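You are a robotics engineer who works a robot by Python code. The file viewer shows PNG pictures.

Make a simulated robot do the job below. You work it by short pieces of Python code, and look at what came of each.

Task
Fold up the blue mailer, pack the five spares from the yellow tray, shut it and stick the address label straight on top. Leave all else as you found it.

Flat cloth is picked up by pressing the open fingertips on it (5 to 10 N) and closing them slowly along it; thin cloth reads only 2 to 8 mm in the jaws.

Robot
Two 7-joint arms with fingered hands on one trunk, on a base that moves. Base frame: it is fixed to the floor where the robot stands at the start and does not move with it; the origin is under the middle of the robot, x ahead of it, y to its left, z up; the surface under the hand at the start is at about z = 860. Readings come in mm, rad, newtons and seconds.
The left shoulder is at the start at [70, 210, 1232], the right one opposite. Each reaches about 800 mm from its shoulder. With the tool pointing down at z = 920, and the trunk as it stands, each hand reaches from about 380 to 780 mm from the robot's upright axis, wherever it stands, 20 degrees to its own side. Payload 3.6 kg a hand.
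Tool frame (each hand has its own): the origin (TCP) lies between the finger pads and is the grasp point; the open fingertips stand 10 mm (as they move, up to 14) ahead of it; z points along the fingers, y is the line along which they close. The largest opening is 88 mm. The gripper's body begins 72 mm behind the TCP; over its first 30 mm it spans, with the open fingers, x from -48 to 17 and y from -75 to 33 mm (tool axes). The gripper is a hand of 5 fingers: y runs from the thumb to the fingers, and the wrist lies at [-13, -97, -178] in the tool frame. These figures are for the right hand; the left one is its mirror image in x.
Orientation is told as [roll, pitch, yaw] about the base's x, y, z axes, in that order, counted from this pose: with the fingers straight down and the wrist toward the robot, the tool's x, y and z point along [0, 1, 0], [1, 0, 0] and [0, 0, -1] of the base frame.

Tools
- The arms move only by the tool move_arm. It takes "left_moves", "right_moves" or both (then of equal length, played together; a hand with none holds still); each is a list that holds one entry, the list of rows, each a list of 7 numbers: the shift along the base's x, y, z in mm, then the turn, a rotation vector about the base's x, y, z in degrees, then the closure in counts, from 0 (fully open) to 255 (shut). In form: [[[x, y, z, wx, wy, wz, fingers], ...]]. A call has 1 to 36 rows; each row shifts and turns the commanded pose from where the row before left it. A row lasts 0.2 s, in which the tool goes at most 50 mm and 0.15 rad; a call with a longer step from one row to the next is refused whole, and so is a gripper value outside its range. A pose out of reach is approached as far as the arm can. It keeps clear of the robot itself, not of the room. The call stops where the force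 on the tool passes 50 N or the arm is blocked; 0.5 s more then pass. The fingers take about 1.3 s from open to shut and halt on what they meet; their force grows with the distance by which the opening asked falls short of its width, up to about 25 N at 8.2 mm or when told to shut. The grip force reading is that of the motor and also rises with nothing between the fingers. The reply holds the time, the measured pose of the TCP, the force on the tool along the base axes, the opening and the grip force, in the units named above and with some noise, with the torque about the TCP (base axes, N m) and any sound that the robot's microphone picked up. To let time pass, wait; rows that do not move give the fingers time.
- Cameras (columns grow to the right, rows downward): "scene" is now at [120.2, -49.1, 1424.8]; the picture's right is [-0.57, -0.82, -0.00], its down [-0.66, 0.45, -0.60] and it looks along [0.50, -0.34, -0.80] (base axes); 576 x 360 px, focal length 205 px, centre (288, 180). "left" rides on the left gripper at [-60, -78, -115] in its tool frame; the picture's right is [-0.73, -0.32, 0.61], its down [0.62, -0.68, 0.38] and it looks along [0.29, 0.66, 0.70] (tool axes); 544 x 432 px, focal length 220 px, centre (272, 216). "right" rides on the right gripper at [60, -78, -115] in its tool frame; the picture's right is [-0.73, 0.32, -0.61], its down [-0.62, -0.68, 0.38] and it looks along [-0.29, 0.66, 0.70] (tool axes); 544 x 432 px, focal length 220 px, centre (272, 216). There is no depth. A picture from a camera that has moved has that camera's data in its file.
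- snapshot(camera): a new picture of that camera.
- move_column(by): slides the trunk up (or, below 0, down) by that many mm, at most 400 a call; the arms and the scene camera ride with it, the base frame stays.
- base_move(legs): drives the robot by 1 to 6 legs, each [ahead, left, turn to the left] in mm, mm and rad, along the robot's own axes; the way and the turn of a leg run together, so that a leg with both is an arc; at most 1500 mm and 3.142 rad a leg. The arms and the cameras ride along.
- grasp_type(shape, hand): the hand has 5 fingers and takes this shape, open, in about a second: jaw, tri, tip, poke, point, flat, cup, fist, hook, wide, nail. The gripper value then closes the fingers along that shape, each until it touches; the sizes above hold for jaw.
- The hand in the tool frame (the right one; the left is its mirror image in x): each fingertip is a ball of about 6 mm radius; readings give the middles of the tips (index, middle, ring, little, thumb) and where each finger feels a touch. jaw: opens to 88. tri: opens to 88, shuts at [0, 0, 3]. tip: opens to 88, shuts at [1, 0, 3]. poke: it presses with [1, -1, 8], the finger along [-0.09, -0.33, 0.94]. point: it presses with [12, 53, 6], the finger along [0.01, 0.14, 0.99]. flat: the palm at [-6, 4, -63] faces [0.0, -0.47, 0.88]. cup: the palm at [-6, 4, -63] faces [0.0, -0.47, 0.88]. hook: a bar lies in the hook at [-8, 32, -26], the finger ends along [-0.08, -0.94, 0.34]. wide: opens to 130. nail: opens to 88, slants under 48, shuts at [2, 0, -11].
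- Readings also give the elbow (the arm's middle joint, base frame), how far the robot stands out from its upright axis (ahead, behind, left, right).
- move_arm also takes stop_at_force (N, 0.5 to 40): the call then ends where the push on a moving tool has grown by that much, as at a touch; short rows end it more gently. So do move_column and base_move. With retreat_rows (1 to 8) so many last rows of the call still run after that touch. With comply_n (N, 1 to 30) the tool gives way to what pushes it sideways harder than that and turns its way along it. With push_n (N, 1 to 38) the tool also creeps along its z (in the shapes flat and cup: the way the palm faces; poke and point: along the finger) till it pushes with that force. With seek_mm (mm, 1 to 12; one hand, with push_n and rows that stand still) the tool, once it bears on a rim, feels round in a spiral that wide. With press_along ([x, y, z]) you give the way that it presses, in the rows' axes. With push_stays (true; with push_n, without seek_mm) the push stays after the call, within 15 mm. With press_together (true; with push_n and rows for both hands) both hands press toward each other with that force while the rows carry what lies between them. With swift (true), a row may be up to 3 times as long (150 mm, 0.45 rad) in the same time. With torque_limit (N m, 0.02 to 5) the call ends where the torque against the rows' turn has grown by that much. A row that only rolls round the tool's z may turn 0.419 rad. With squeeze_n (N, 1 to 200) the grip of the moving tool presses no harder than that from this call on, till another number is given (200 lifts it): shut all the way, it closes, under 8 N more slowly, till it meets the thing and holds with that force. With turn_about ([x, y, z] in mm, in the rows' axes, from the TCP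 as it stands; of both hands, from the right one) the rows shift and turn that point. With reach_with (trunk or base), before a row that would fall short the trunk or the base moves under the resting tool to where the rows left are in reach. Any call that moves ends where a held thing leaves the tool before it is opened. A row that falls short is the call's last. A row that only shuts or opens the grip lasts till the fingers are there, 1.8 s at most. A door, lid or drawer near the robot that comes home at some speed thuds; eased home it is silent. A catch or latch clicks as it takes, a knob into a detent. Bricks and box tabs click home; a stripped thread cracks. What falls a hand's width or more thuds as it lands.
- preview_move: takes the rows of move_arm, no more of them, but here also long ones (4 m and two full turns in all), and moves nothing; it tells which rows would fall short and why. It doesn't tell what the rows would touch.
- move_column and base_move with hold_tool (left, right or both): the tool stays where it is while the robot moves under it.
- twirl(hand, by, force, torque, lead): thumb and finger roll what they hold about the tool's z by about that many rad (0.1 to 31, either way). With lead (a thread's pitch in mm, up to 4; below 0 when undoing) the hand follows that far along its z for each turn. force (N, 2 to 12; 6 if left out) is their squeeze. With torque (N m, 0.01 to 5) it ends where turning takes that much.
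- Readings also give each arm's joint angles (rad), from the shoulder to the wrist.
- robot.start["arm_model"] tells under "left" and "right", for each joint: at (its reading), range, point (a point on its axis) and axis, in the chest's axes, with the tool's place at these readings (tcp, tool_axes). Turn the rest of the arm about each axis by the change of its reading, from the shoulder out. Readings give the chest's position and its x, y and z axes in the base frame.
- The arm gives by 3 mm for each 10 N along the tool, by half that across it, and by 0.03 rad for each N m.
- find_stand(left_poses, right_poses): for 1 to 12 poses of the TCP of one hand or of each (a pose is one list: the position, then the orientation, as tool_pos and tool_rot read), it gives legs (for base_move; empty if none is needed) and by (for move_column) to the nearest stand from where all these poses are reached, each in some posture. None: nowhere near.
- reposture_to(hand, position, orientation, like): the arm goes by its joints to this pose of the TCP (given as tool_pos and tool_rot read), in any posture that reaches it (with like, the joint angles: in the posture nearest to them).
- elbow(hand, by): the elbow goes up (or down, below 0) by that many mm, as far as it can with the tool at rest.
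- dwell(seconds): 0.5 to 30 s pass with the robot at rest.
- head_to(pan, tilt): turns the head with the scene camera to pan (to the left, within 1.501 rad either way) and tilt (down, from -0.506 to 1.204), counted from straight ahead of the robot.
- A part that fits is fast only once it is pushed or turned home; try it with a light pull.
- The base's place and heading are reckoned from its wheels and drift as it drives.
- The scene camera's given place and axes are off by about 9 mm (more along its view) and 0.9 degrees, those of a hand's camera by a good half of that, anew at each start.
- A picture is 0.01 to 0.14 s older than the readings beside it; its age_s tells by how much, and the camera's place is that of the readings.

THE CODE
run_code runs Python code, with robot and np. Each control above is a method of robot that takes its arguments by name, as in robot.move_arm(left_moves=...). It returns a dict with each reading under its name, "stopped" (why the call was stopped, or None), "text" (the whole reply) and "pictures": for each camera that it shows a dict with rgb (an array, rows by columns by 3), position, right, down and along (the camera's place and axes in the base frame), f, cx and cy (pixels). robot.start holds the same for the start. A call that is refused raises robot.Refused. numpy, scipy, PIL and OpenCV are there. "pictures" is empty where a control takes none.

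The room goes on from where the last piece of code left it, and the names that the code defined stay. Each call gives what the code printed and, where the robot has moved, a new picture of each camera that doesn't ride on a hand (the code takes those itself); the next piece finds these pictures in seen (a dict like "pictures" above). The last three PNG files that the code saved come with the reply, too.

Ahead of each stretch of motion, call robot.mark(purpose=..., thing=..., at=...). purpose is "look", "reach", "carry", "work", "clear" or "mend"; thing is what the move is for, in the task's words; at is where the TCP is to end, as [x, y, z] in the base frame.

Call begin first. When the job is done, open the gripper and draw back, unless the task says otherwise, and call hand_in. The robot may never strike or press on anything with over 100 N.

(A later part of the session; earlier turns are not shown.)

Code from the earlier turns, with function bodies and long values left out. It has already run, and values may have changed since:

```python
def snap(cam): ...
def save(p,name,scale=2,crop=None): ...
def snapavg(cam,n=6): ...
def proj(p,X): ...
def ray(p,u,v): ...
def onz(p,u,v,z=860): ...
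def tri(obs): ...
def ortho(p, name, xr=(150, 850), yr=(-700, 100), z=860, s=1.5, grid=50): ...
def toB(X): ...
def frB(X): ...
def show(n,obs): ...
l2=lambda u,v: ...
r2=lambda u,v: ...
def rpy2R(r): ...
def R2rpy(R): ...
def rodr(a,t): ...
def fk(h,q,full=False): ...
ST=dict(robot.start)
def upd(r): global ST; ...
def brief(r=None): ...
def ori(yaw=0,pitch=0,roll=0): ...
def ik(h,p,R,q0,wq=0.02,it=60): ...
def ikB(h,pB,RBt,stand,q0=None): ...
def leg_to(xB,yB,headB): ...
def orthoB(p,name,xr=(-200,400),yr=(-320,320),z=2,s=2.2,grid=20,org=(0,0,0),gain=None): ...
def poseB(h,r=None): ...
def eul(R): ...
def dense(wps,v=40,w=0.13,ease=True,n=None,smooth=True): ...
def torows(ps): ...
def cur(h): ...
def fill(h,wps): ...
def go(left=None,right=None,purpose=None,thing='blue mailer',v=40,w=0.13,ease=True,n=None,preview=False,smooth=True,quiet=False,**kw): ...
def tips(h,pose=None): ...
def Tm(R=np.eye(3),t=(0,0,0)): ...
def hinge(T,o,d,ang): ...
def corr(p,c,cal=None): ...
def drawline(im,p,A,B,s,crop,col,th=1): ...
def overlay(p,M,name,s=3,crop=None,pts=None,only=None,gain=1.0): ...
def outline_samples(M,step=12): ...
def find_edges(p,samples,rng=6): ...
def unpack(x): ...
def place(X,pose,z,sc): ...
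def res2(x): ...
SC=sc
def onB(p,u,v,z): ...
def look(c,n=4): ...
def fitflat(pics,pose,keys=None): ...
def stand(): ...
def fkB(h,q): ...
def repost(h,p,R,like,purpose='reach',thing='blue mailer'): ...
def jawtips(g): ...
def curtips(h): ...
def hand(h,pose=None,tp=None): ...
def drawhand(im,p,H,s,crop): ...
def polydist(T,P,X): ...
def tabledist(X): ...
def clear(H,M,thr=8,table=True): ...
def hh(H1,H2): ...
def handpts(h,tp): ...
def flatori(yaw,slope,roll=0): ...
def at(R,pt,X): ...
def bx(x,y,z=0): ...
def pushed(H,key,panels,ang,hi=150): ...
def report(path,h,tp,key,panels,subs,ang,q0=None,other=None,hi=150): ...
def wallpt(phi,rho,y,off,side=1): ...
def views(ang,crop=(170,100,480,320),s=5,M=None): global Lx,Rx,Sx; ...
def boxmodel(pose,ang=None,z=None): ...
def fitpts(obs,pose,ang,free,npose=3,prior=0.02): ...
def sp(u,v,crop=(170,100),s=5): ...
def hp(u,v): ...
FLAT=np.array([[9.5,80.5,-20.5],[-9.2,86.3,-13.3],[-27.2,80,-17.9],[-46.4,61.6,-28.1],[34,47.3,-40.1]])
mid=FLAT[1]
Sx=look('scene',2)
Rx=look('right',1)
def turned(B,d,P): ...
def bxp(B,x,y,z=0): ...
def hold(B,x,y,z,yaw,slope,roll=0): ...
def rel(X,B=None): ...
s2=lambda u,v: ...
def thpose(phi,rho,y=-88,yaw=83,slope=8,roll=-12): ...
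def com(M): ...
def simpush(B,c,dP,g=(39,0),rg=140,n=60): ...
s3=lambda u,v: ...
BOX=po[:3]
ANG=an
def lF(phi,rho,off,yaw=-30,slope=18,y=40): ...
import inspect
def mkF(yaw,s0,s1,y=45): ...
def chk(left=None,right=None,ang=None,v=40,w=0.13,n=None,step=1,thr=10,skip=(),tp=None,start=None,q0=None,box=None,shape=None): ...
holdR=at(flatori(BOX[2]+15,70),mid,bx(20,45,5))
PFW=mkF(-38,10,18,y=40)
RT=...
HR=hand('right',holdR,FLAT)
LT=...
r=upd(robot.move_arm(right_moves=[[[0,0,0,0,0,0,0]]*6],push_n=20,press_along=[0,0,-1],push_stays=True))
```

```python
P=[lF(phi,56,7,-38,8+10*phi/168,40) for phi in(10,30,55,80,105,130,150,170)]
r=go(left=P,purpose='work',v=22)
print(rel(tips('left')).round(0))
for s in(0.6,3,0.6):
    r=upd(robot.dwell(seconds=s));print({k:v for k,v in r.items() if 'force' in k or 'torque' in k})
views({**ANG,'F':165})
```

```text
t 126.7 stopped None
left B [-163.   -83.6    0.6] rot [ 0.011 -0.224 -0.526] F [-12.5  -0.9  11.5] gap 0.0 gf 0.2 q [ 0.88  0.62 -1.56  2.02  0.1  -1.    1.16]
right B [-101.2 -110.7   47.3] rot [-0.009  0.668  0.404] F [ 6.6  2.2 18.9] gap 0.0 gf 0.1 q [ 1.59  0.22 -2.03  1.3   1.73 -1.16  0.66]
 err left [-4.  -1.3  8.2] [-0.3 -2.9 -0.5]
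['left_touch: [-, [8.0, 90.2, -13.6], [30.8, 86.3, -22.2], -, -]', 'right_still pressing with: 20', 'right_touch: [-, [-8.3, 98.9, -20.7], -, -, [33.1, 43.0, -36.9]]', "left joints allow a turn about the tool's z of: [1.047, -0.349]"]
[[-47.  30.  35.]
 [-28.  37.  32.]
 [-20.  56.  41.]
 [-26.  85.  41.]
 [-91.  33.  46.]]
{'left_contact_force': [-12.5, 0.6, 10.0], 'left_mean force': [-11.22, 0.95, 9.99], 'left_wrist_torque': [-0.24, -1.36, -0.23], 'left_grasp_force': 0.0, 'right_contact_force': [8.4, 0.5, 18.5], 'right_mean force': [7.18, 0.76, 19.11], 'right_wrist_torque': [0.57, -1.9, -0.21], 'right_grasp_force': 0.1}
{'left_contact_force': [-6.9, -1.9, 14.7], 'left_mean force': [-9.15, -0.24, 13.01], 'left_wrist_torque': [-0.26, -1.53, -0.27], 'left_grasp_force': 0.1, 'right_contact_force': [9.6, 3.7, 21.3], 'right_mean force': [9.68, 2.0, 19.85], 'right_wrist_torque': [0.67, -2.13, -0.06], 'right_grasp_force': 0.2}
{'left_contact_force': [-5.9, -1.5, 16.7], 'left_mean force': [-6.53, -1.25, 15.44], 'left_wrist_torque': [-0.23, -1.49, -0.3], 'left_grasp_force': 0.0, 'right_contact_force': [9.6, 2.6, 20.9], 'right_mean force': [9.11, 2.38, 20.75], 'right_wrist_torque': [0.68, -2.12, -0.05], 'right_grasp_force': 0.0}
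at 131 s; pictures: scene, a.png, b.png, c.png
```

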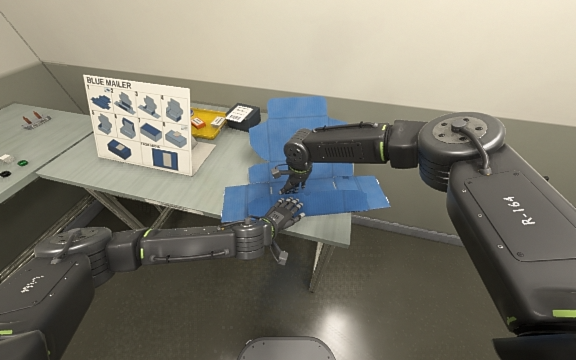

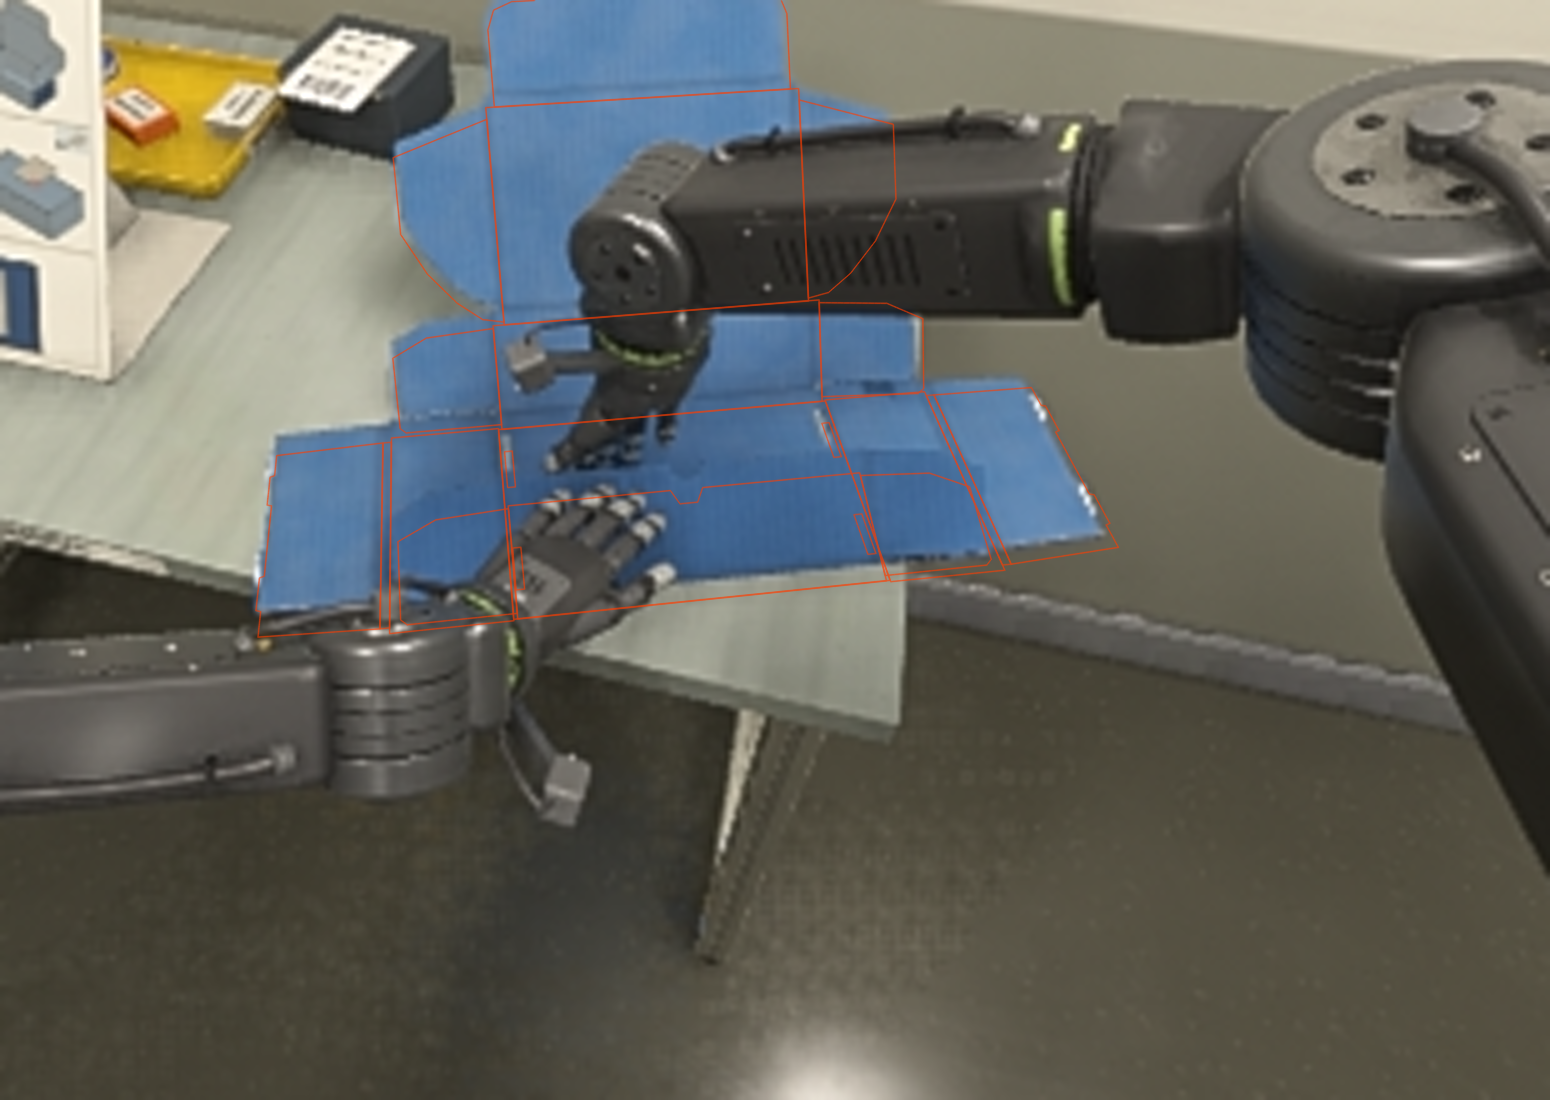

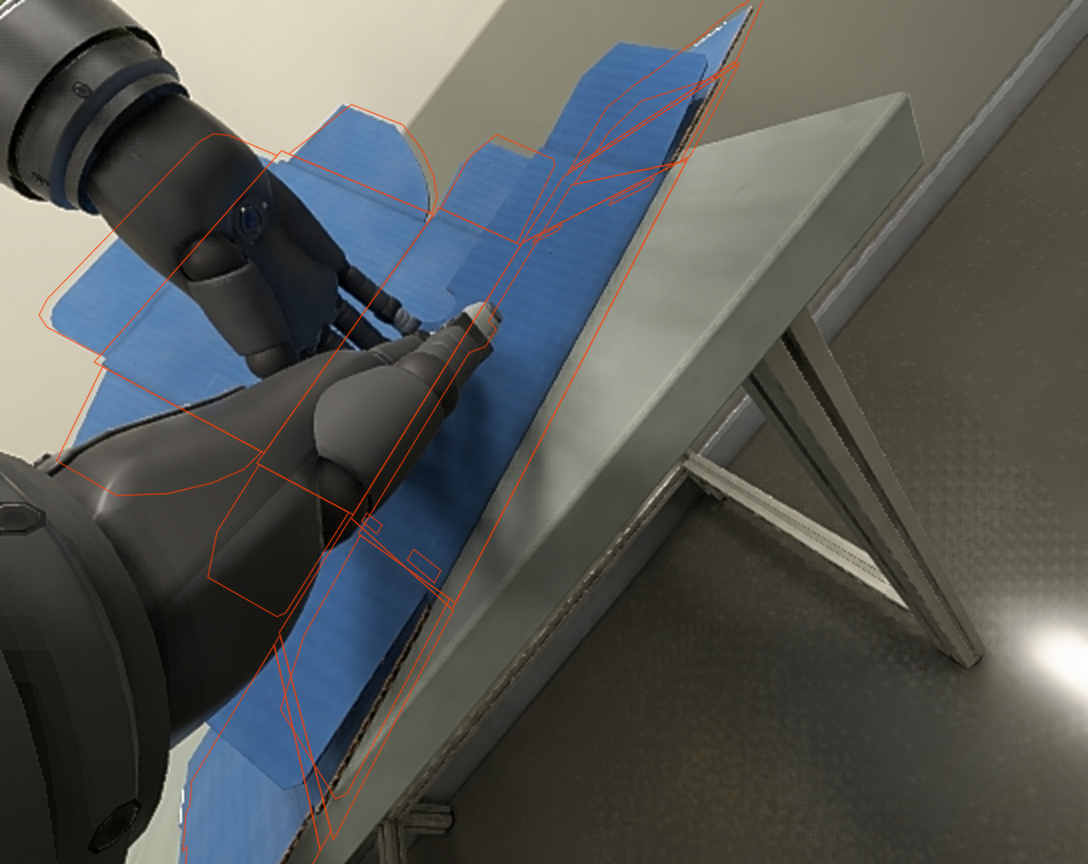

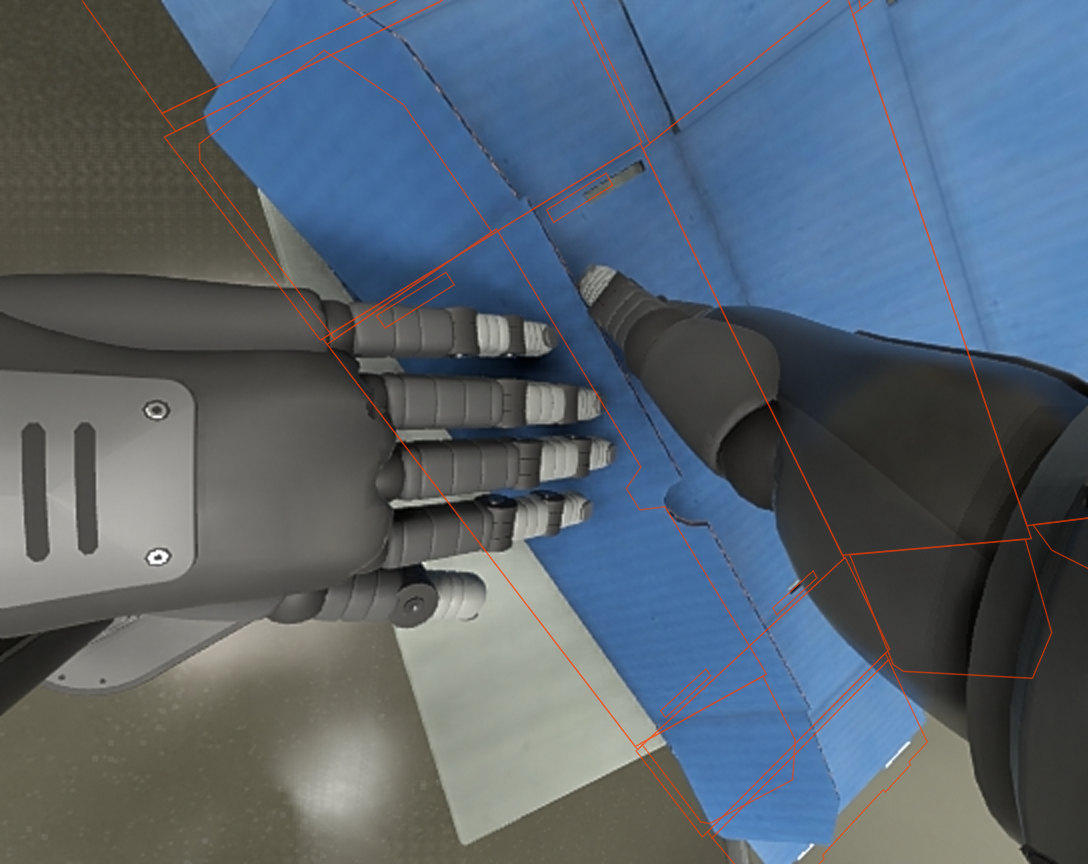

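```python
print(r['text'])
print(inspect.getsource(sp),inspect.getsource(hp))
obs=[(Rx,'base',(76.7/SC,120.5/SC),hp(677,131)),(Rx,'F',(76,-120),hp(523,199)),(Rx,'F',(76,-11),hp(681,478)),(Rx,'F',(76,11),hp(709,524)),
(Rx,'base',(57,116.8),hp(641,167)),(Rx,'base',(25,116.8),hp(586,196)),
(Sx,'iR',1,sp(1027,378,(170,100))),(Sx,'iR',10,sp(1104,533,(170,100))),(Sx,'iL',10,sp(275,436,(170,100))),(Sx,'iL',1,sp(259,611,(170,100))),(Sx,'lid',2,sp(797,80,(170,100))),(Sx,'lid',1,sp(487,89,(170,100))),(Sx,'base',2,sp(880,562,(170,100)))]
M=boxmodel(BOX,{**ANG,'F':150})
for p,k,i,uv in obs:
    X=M[k][1][i] if np.isscalar(i) else M[k][0][:3,:3]@(np.array([i[0],i[1],0])*SC)+M[k][0][:3,3]
    print(k,i,np.round(proj(p,frB(X))-uv))
```

```text
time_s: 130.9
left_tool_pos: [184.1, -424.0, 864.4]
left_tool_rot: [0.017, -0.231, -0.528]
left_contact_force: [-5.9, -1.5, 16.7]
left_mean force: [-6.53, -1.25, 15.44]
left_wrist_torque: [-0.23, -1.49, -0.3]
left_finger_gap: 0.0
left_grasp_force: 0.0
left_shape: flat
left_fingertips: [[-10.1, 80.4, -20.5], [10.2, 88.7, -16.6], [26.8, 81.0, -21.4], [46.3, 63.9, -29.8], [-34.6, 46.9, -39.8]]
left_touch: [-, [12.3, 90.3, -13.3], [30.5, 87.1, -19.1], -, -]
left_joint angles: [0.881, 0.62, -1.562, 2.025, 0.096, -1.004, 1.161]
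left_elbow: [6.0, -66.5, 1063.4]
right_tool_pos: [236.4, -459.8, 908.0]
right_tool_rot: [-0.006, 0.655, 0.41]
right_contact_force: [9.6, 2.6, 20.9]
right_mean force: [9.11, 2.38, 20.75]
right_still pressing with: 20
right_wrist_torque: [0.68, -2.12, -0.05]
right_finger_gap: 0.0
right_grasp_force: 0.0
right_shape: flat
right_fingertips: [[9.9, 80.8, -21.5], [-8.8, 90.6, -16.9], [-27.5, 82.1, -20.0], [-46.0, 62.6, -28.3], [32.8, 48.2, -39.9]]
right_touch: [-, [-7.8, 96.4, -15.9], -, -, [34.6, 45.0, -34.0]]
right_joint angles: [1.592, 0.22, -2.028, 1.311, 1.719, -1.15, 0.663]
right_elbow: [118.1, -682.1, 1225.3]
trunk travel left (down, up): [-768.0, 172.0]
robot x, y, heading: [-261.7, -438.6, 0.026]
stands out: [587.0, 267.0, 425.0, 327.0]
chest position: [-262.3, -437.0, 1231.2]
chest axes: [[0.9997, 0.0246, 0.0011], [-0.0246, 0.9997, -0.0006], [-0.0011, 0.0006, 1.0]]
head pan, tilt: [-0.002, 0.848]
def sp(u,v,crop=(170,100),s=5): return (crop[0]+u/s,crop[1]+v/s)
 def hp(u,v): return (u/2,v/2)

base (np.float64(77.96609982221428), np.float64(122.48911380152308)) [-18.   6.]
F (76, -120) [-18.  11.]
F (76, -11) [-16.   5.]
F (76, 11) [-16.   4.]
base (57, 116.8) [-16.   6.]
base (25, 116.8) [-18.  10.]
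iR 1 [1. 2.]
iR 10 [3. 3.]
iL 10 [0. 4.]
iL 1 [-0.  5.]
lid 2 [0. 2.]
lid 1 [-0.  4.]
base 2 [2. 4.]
at 131 s; pictures: none, as the robot has not moved
```

```python
po,an=fitpts(obs,BOX,{**ANG,'F':150},['F','B'],npose=6)
M=boxmodel(po,an);overlay(Sx,M,'a.png',5,(170,100,480,320));overlay(Lx,M,'b.png',2);overlay(Rx,M,'c.png',2)
print(rel(tips('right'),po).round(0),rel(tips('left'),po).round(0))
print(clear(hand('right'),M,15),clear(hand('left'),M,15))
```

```text
pose [-2.47e+01 -1.22e+02  2.02e+01 -3.40e+00  1.00e-01 -7.00e-01] {'B': 50.9, 'lid': -2.7, 'eBR': 16.6, 'wR': 4.9, 'iR': 2.1, 'R': -0.4, 'F': 139.8} res [2.1 0.3 0.4 0.8 1.6 1.7 0.7 0.4 1.5 0.9 0.4 1.3 0.2]
[[  5.  69.  12.]
 [ 15.  52.   2.]
 [ 15.  33.  10.]
 [ 10.  13.  29.]
 [-16.  87.  46.]] [[ -62.   28.   39.]
 [ -43.   38.   37.]
 [ -39.   56.   40.]
 [ -42.   83.   45.]
 [-107.   31.   50.]]
{'base': ('middle', 0), 'F': ('thumb', -2), 'table': ('middle', -1)} {'F': ('middle', 2)}
at 131 s; pictures: a.png, b.png, c.png
```

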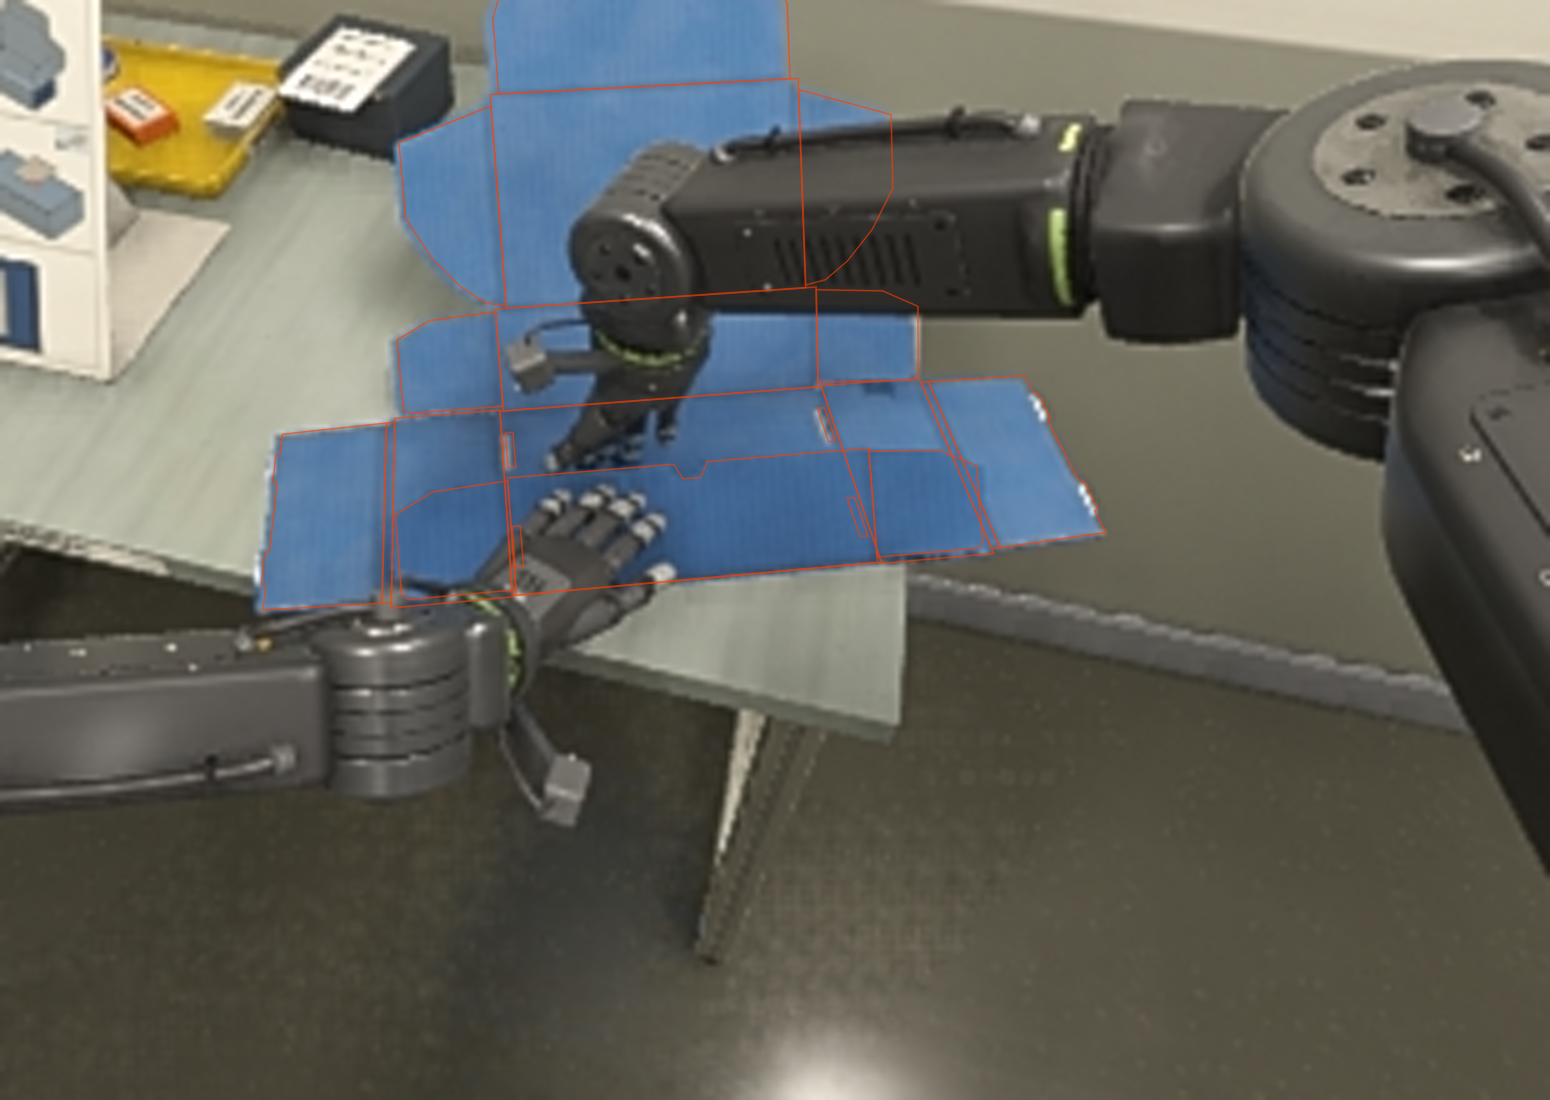

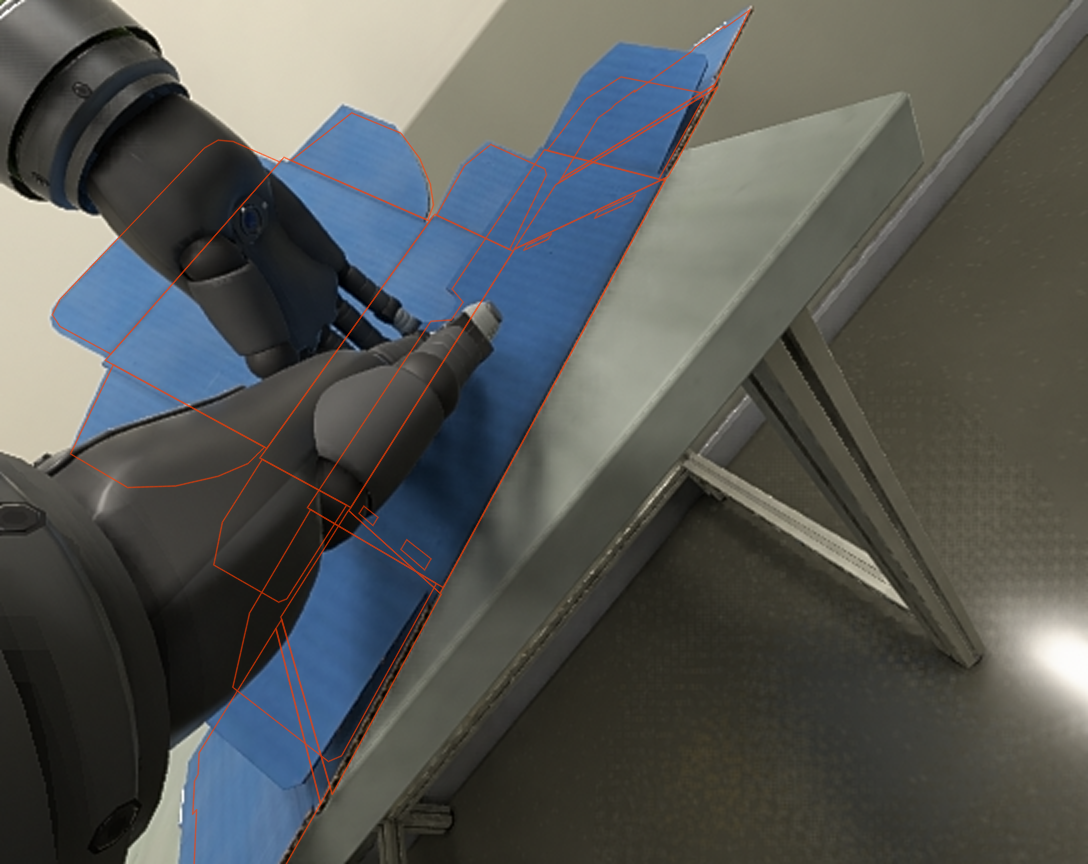

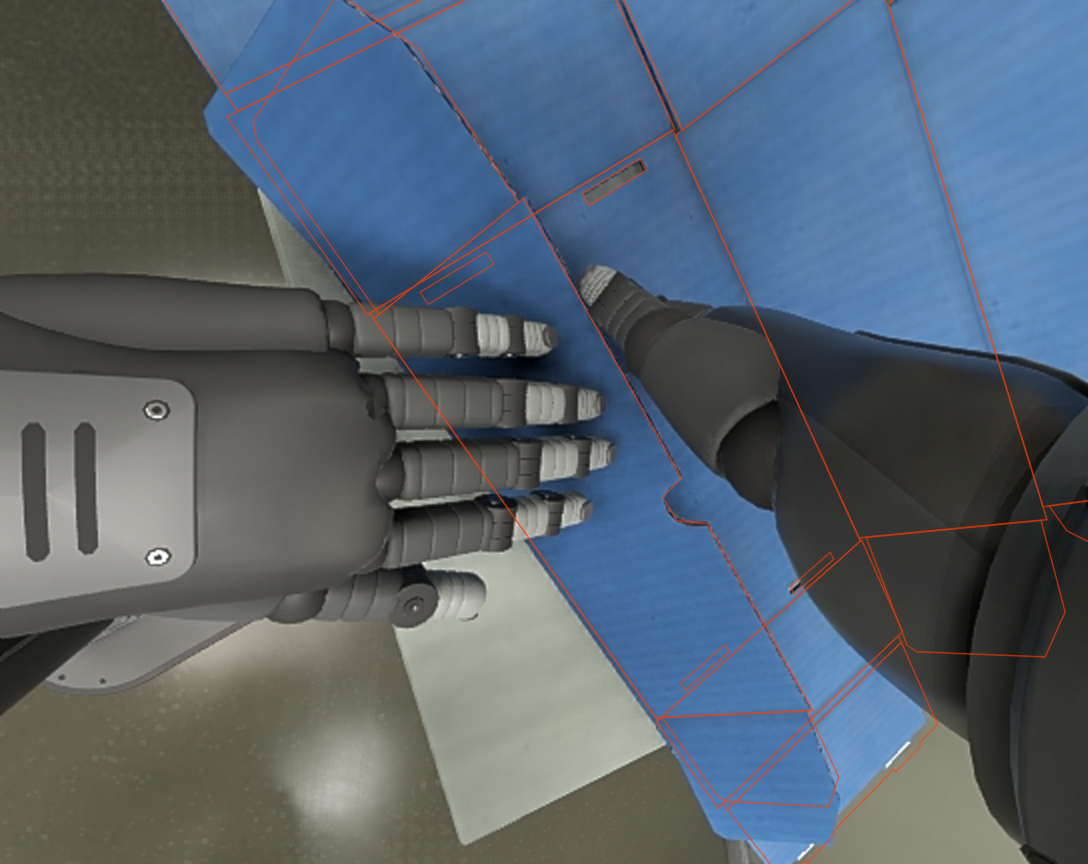

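```python
BOX=[-24.7,-122.0,20.3]
ANG={'B':51,'lid':-2,'eBR':17,'wR':5,'iR':2,'F':65}
P=[lF(118,55,8,-38,16,42),lF(90,55,8,-38,14,46),lF(60,55,12,-40,13,70),lF(48,48,22,-45,12,165)]
chk(left=P,ang={**ANG,'F':52},v=25,skip=())
r=go(left=P,purpose='reach',v=25)
views(ANG)
```

```text
10 rows
0  l [-114, 82, 1] ik0/0.38 {'F': ('thumb', -7), 'eFL': ('palm', 3)} (14, 'little', 'thumb')
1  l [-117, 83, 10] ik0/0.36 {'F': ('thumb', 0)} (14, 'little', 'thumb')
2  l [-129, 85, 21] ik0/0.33 {'F': ('thumb', 5)} (22, 'little', 'thumb')
3  l [-152, 88, 21] ik0/0.28 {'F': ('index', 6)} (44, 'ring', 'thumb')
4  l [-172, 101, 14] ik0/0.26 {'F': ('index', -6), 'eFL': ('little', 6)} (64, 'ring', 'thumb')
5  l [-184, 118, 5] ik0/0.23 {'F': ('ring', -7), 'eFL': ('little', -6)} (80, 'ring', 'thumb')
6  l [-191, 136, -2] ik0/0.21 {'F': ('ring', 0), 'eFL': ('little', -1)} (92, 'ring', 'thumb')
7  l [-195, 159, -7] ik0/0.19 {'eFL': ('little', 6)} (103, 'middle', 'thumb')
8  l [-194, 184, -12] ik0/0.19 {'eFL': ('little', 8)} (112, 'middle', 'thumb')
9  l [-191, 204, -15] ik0/0.21 {'eFL': ('ring', 10)} (119, 'middle', 'thumb')
10  l [-188, 215, -16] ik0/0.22 {'eFL': ('ring', 8)} (123, 'middle', 'thumb')
t 134.1 stopped None
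left B [-277.4   17.   -23.4] rot [-0.018 -0.226 -0.628] F [-0.3  0.1  0. ] gap 0.0 gf 0.0 q [ 0.72  1.12 -1.65  2.26 -0.17 -0.65  1.24]
right B [-100.1 -110.    50.6] rot [-0.004  0.669  0.414] F [ 2.5  1.2 20.1] gap 0.0 gf 0.0 q [ 1.6   0.22 -2.02  1.32  1.73 -1.16  0.66]
 err left [ -2.2   2.9 -11.4] [0.4 3.3 0.8]
['right_still pressing with: 20', 'right_touch: [-, [-7.7, 94.1, -13.6], -, -, -]', "left joints allow a turn about the tool's z of: [1.047, -0.873]"]
at 134 s; pictures: scene, a.png, b.png, c.png
```

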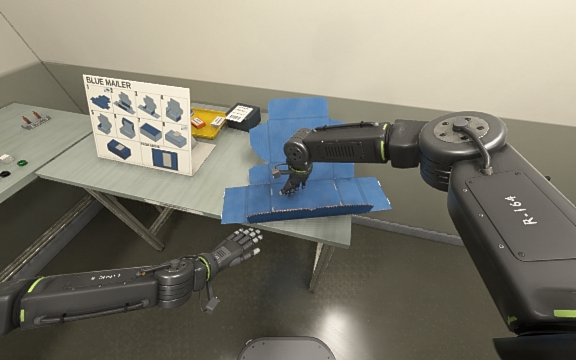

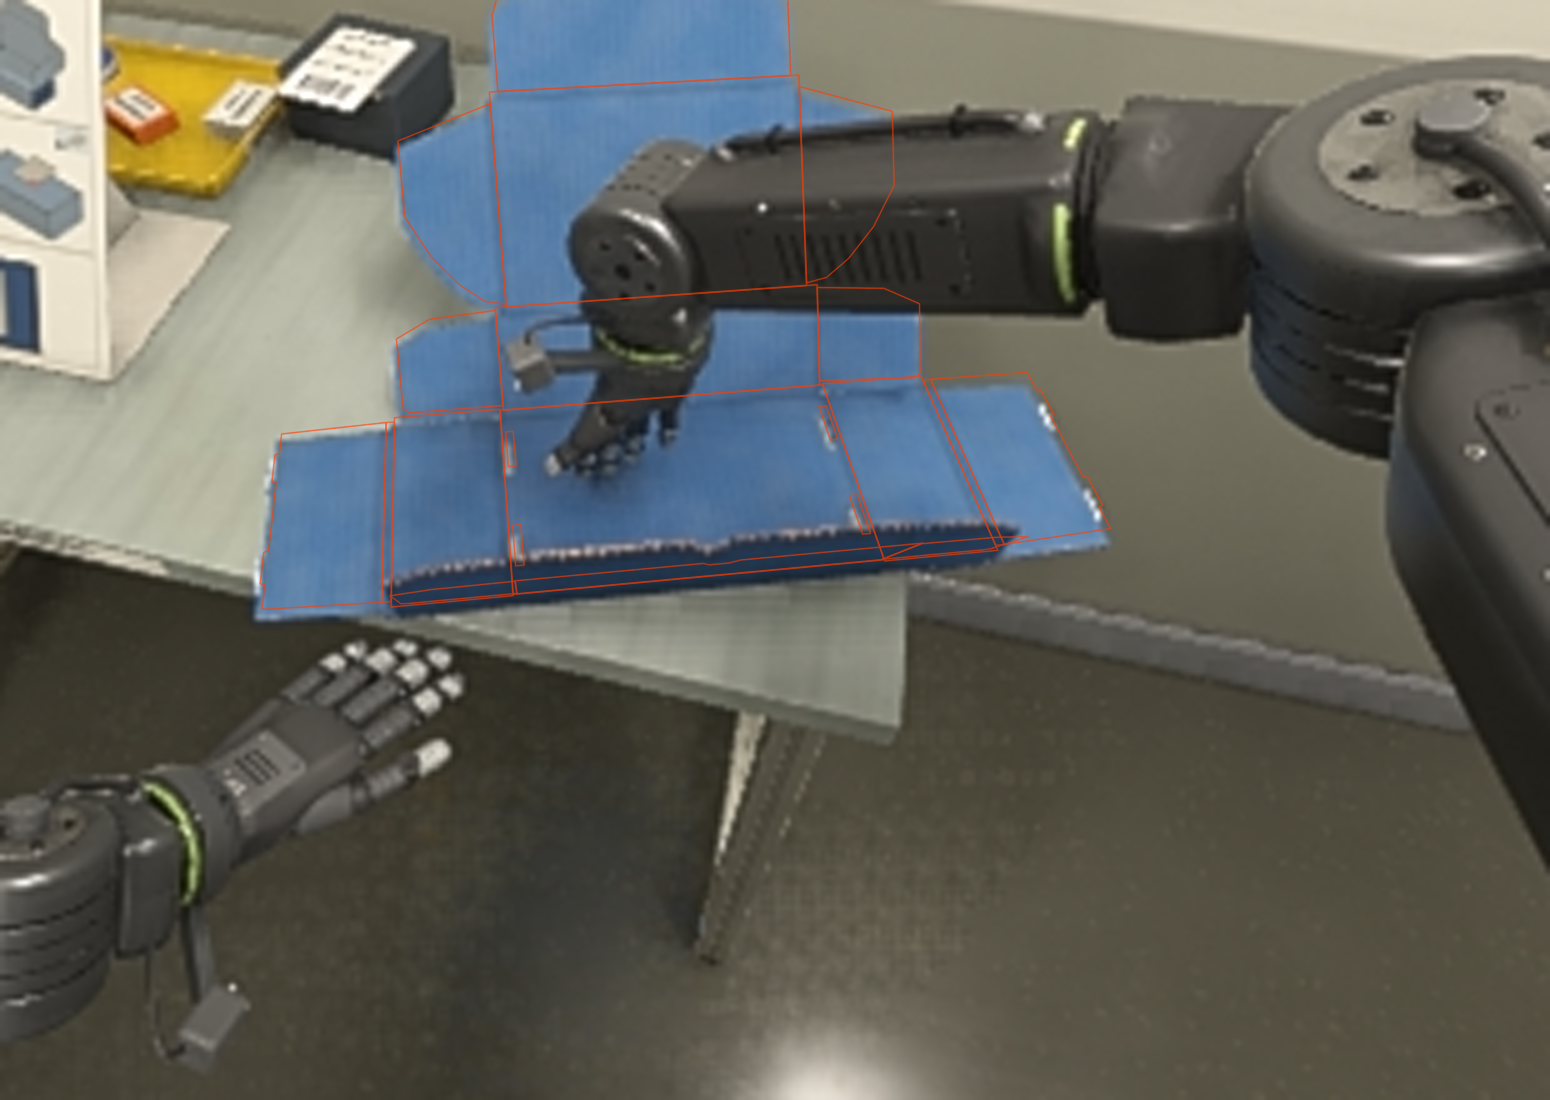

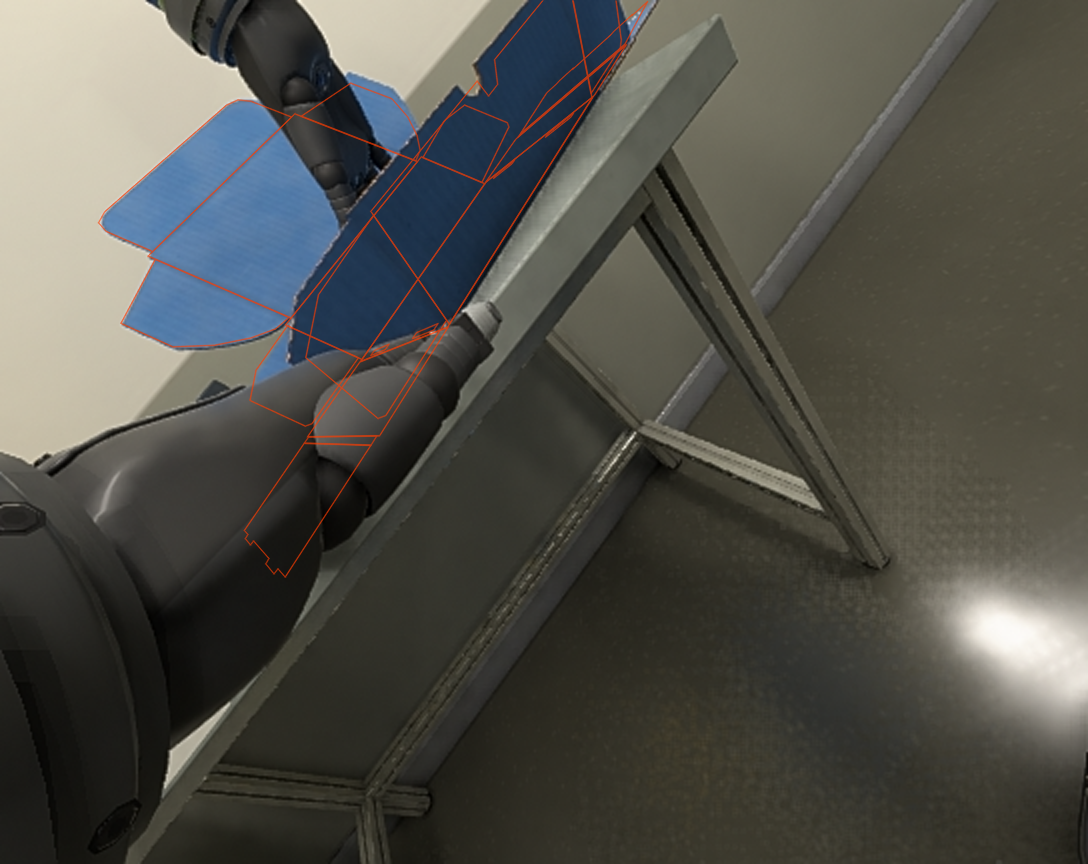

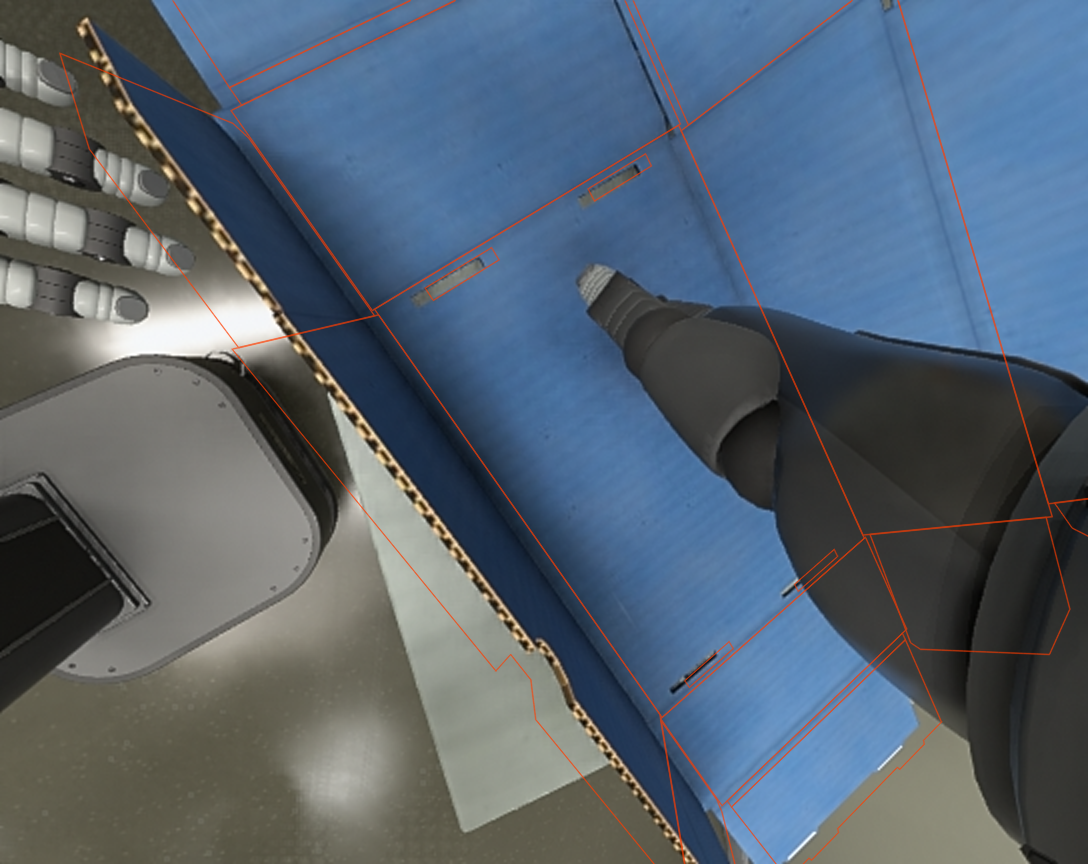

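```python
obs=[(Rx,'base',(76.7/SC,120.5/SC),hp(671,136)),(Rx,'F',(76,-120),hp(283,318)),(Rx,'F',(76,-11),hp(533,648)),(Rx,'F',(76,11),hp(577,711)),
(Rx,'base',(57,116.8),hp(637,168)),(Rx,'base',(25,116.8),hp(581,201)),(Rx,'base',(-25,116.8),hp(481,262)),(Rx,'base',(-57,116.8),hp(415,301)),
(Rx,'base',(-57,-116.8),hp(672,691)),(Rx,'base',(-25,-116.8),hp(715,655)),
(Lx,'F',(76,-11),hp(459,88)),(Lx,'F',(76,11),hp(476,66)),
(Sx,'iR',1,sp(1031,385)),(Sx,'iR',10,sp(1108,544)),(Sx,'iL',10,sp(276,441)),(Sx,'iL',1,sp(256,619)),(Sx,'lid',2,sp(797,82)),(Sx,'lid',1,sp(488,93)),(Sx,'F',(66,0),sp(708,551))]
po,an=fitpts(obs,BOX,{**ANG,'F':85},['F','B'],npose=3)
M=boxmodel(po,an);overlay(Sx,M,'a.png',5,(170,100,480,320));overlay(Lx,M,'b.png',2);overlay(Rx,M,'c.png',2)
```

```text
pose [ -31.5 -124.7   19.8    0.     0.     0. ] {'B': 49.1, 'lid': -2.0, 'eBR': 17.0, 'wR': 5.0, 'iR': 2.0, 'F': 81.1} res [1.6 4.5 3.1 3.4 0.5 1.1 0.7 0.4 2.2 2.4 1.9 1.3 0.8 1.8 1.3 1.  0.9 1.5
 2. ]
at 134 s; pictures: a.png, b.png, c.png
```

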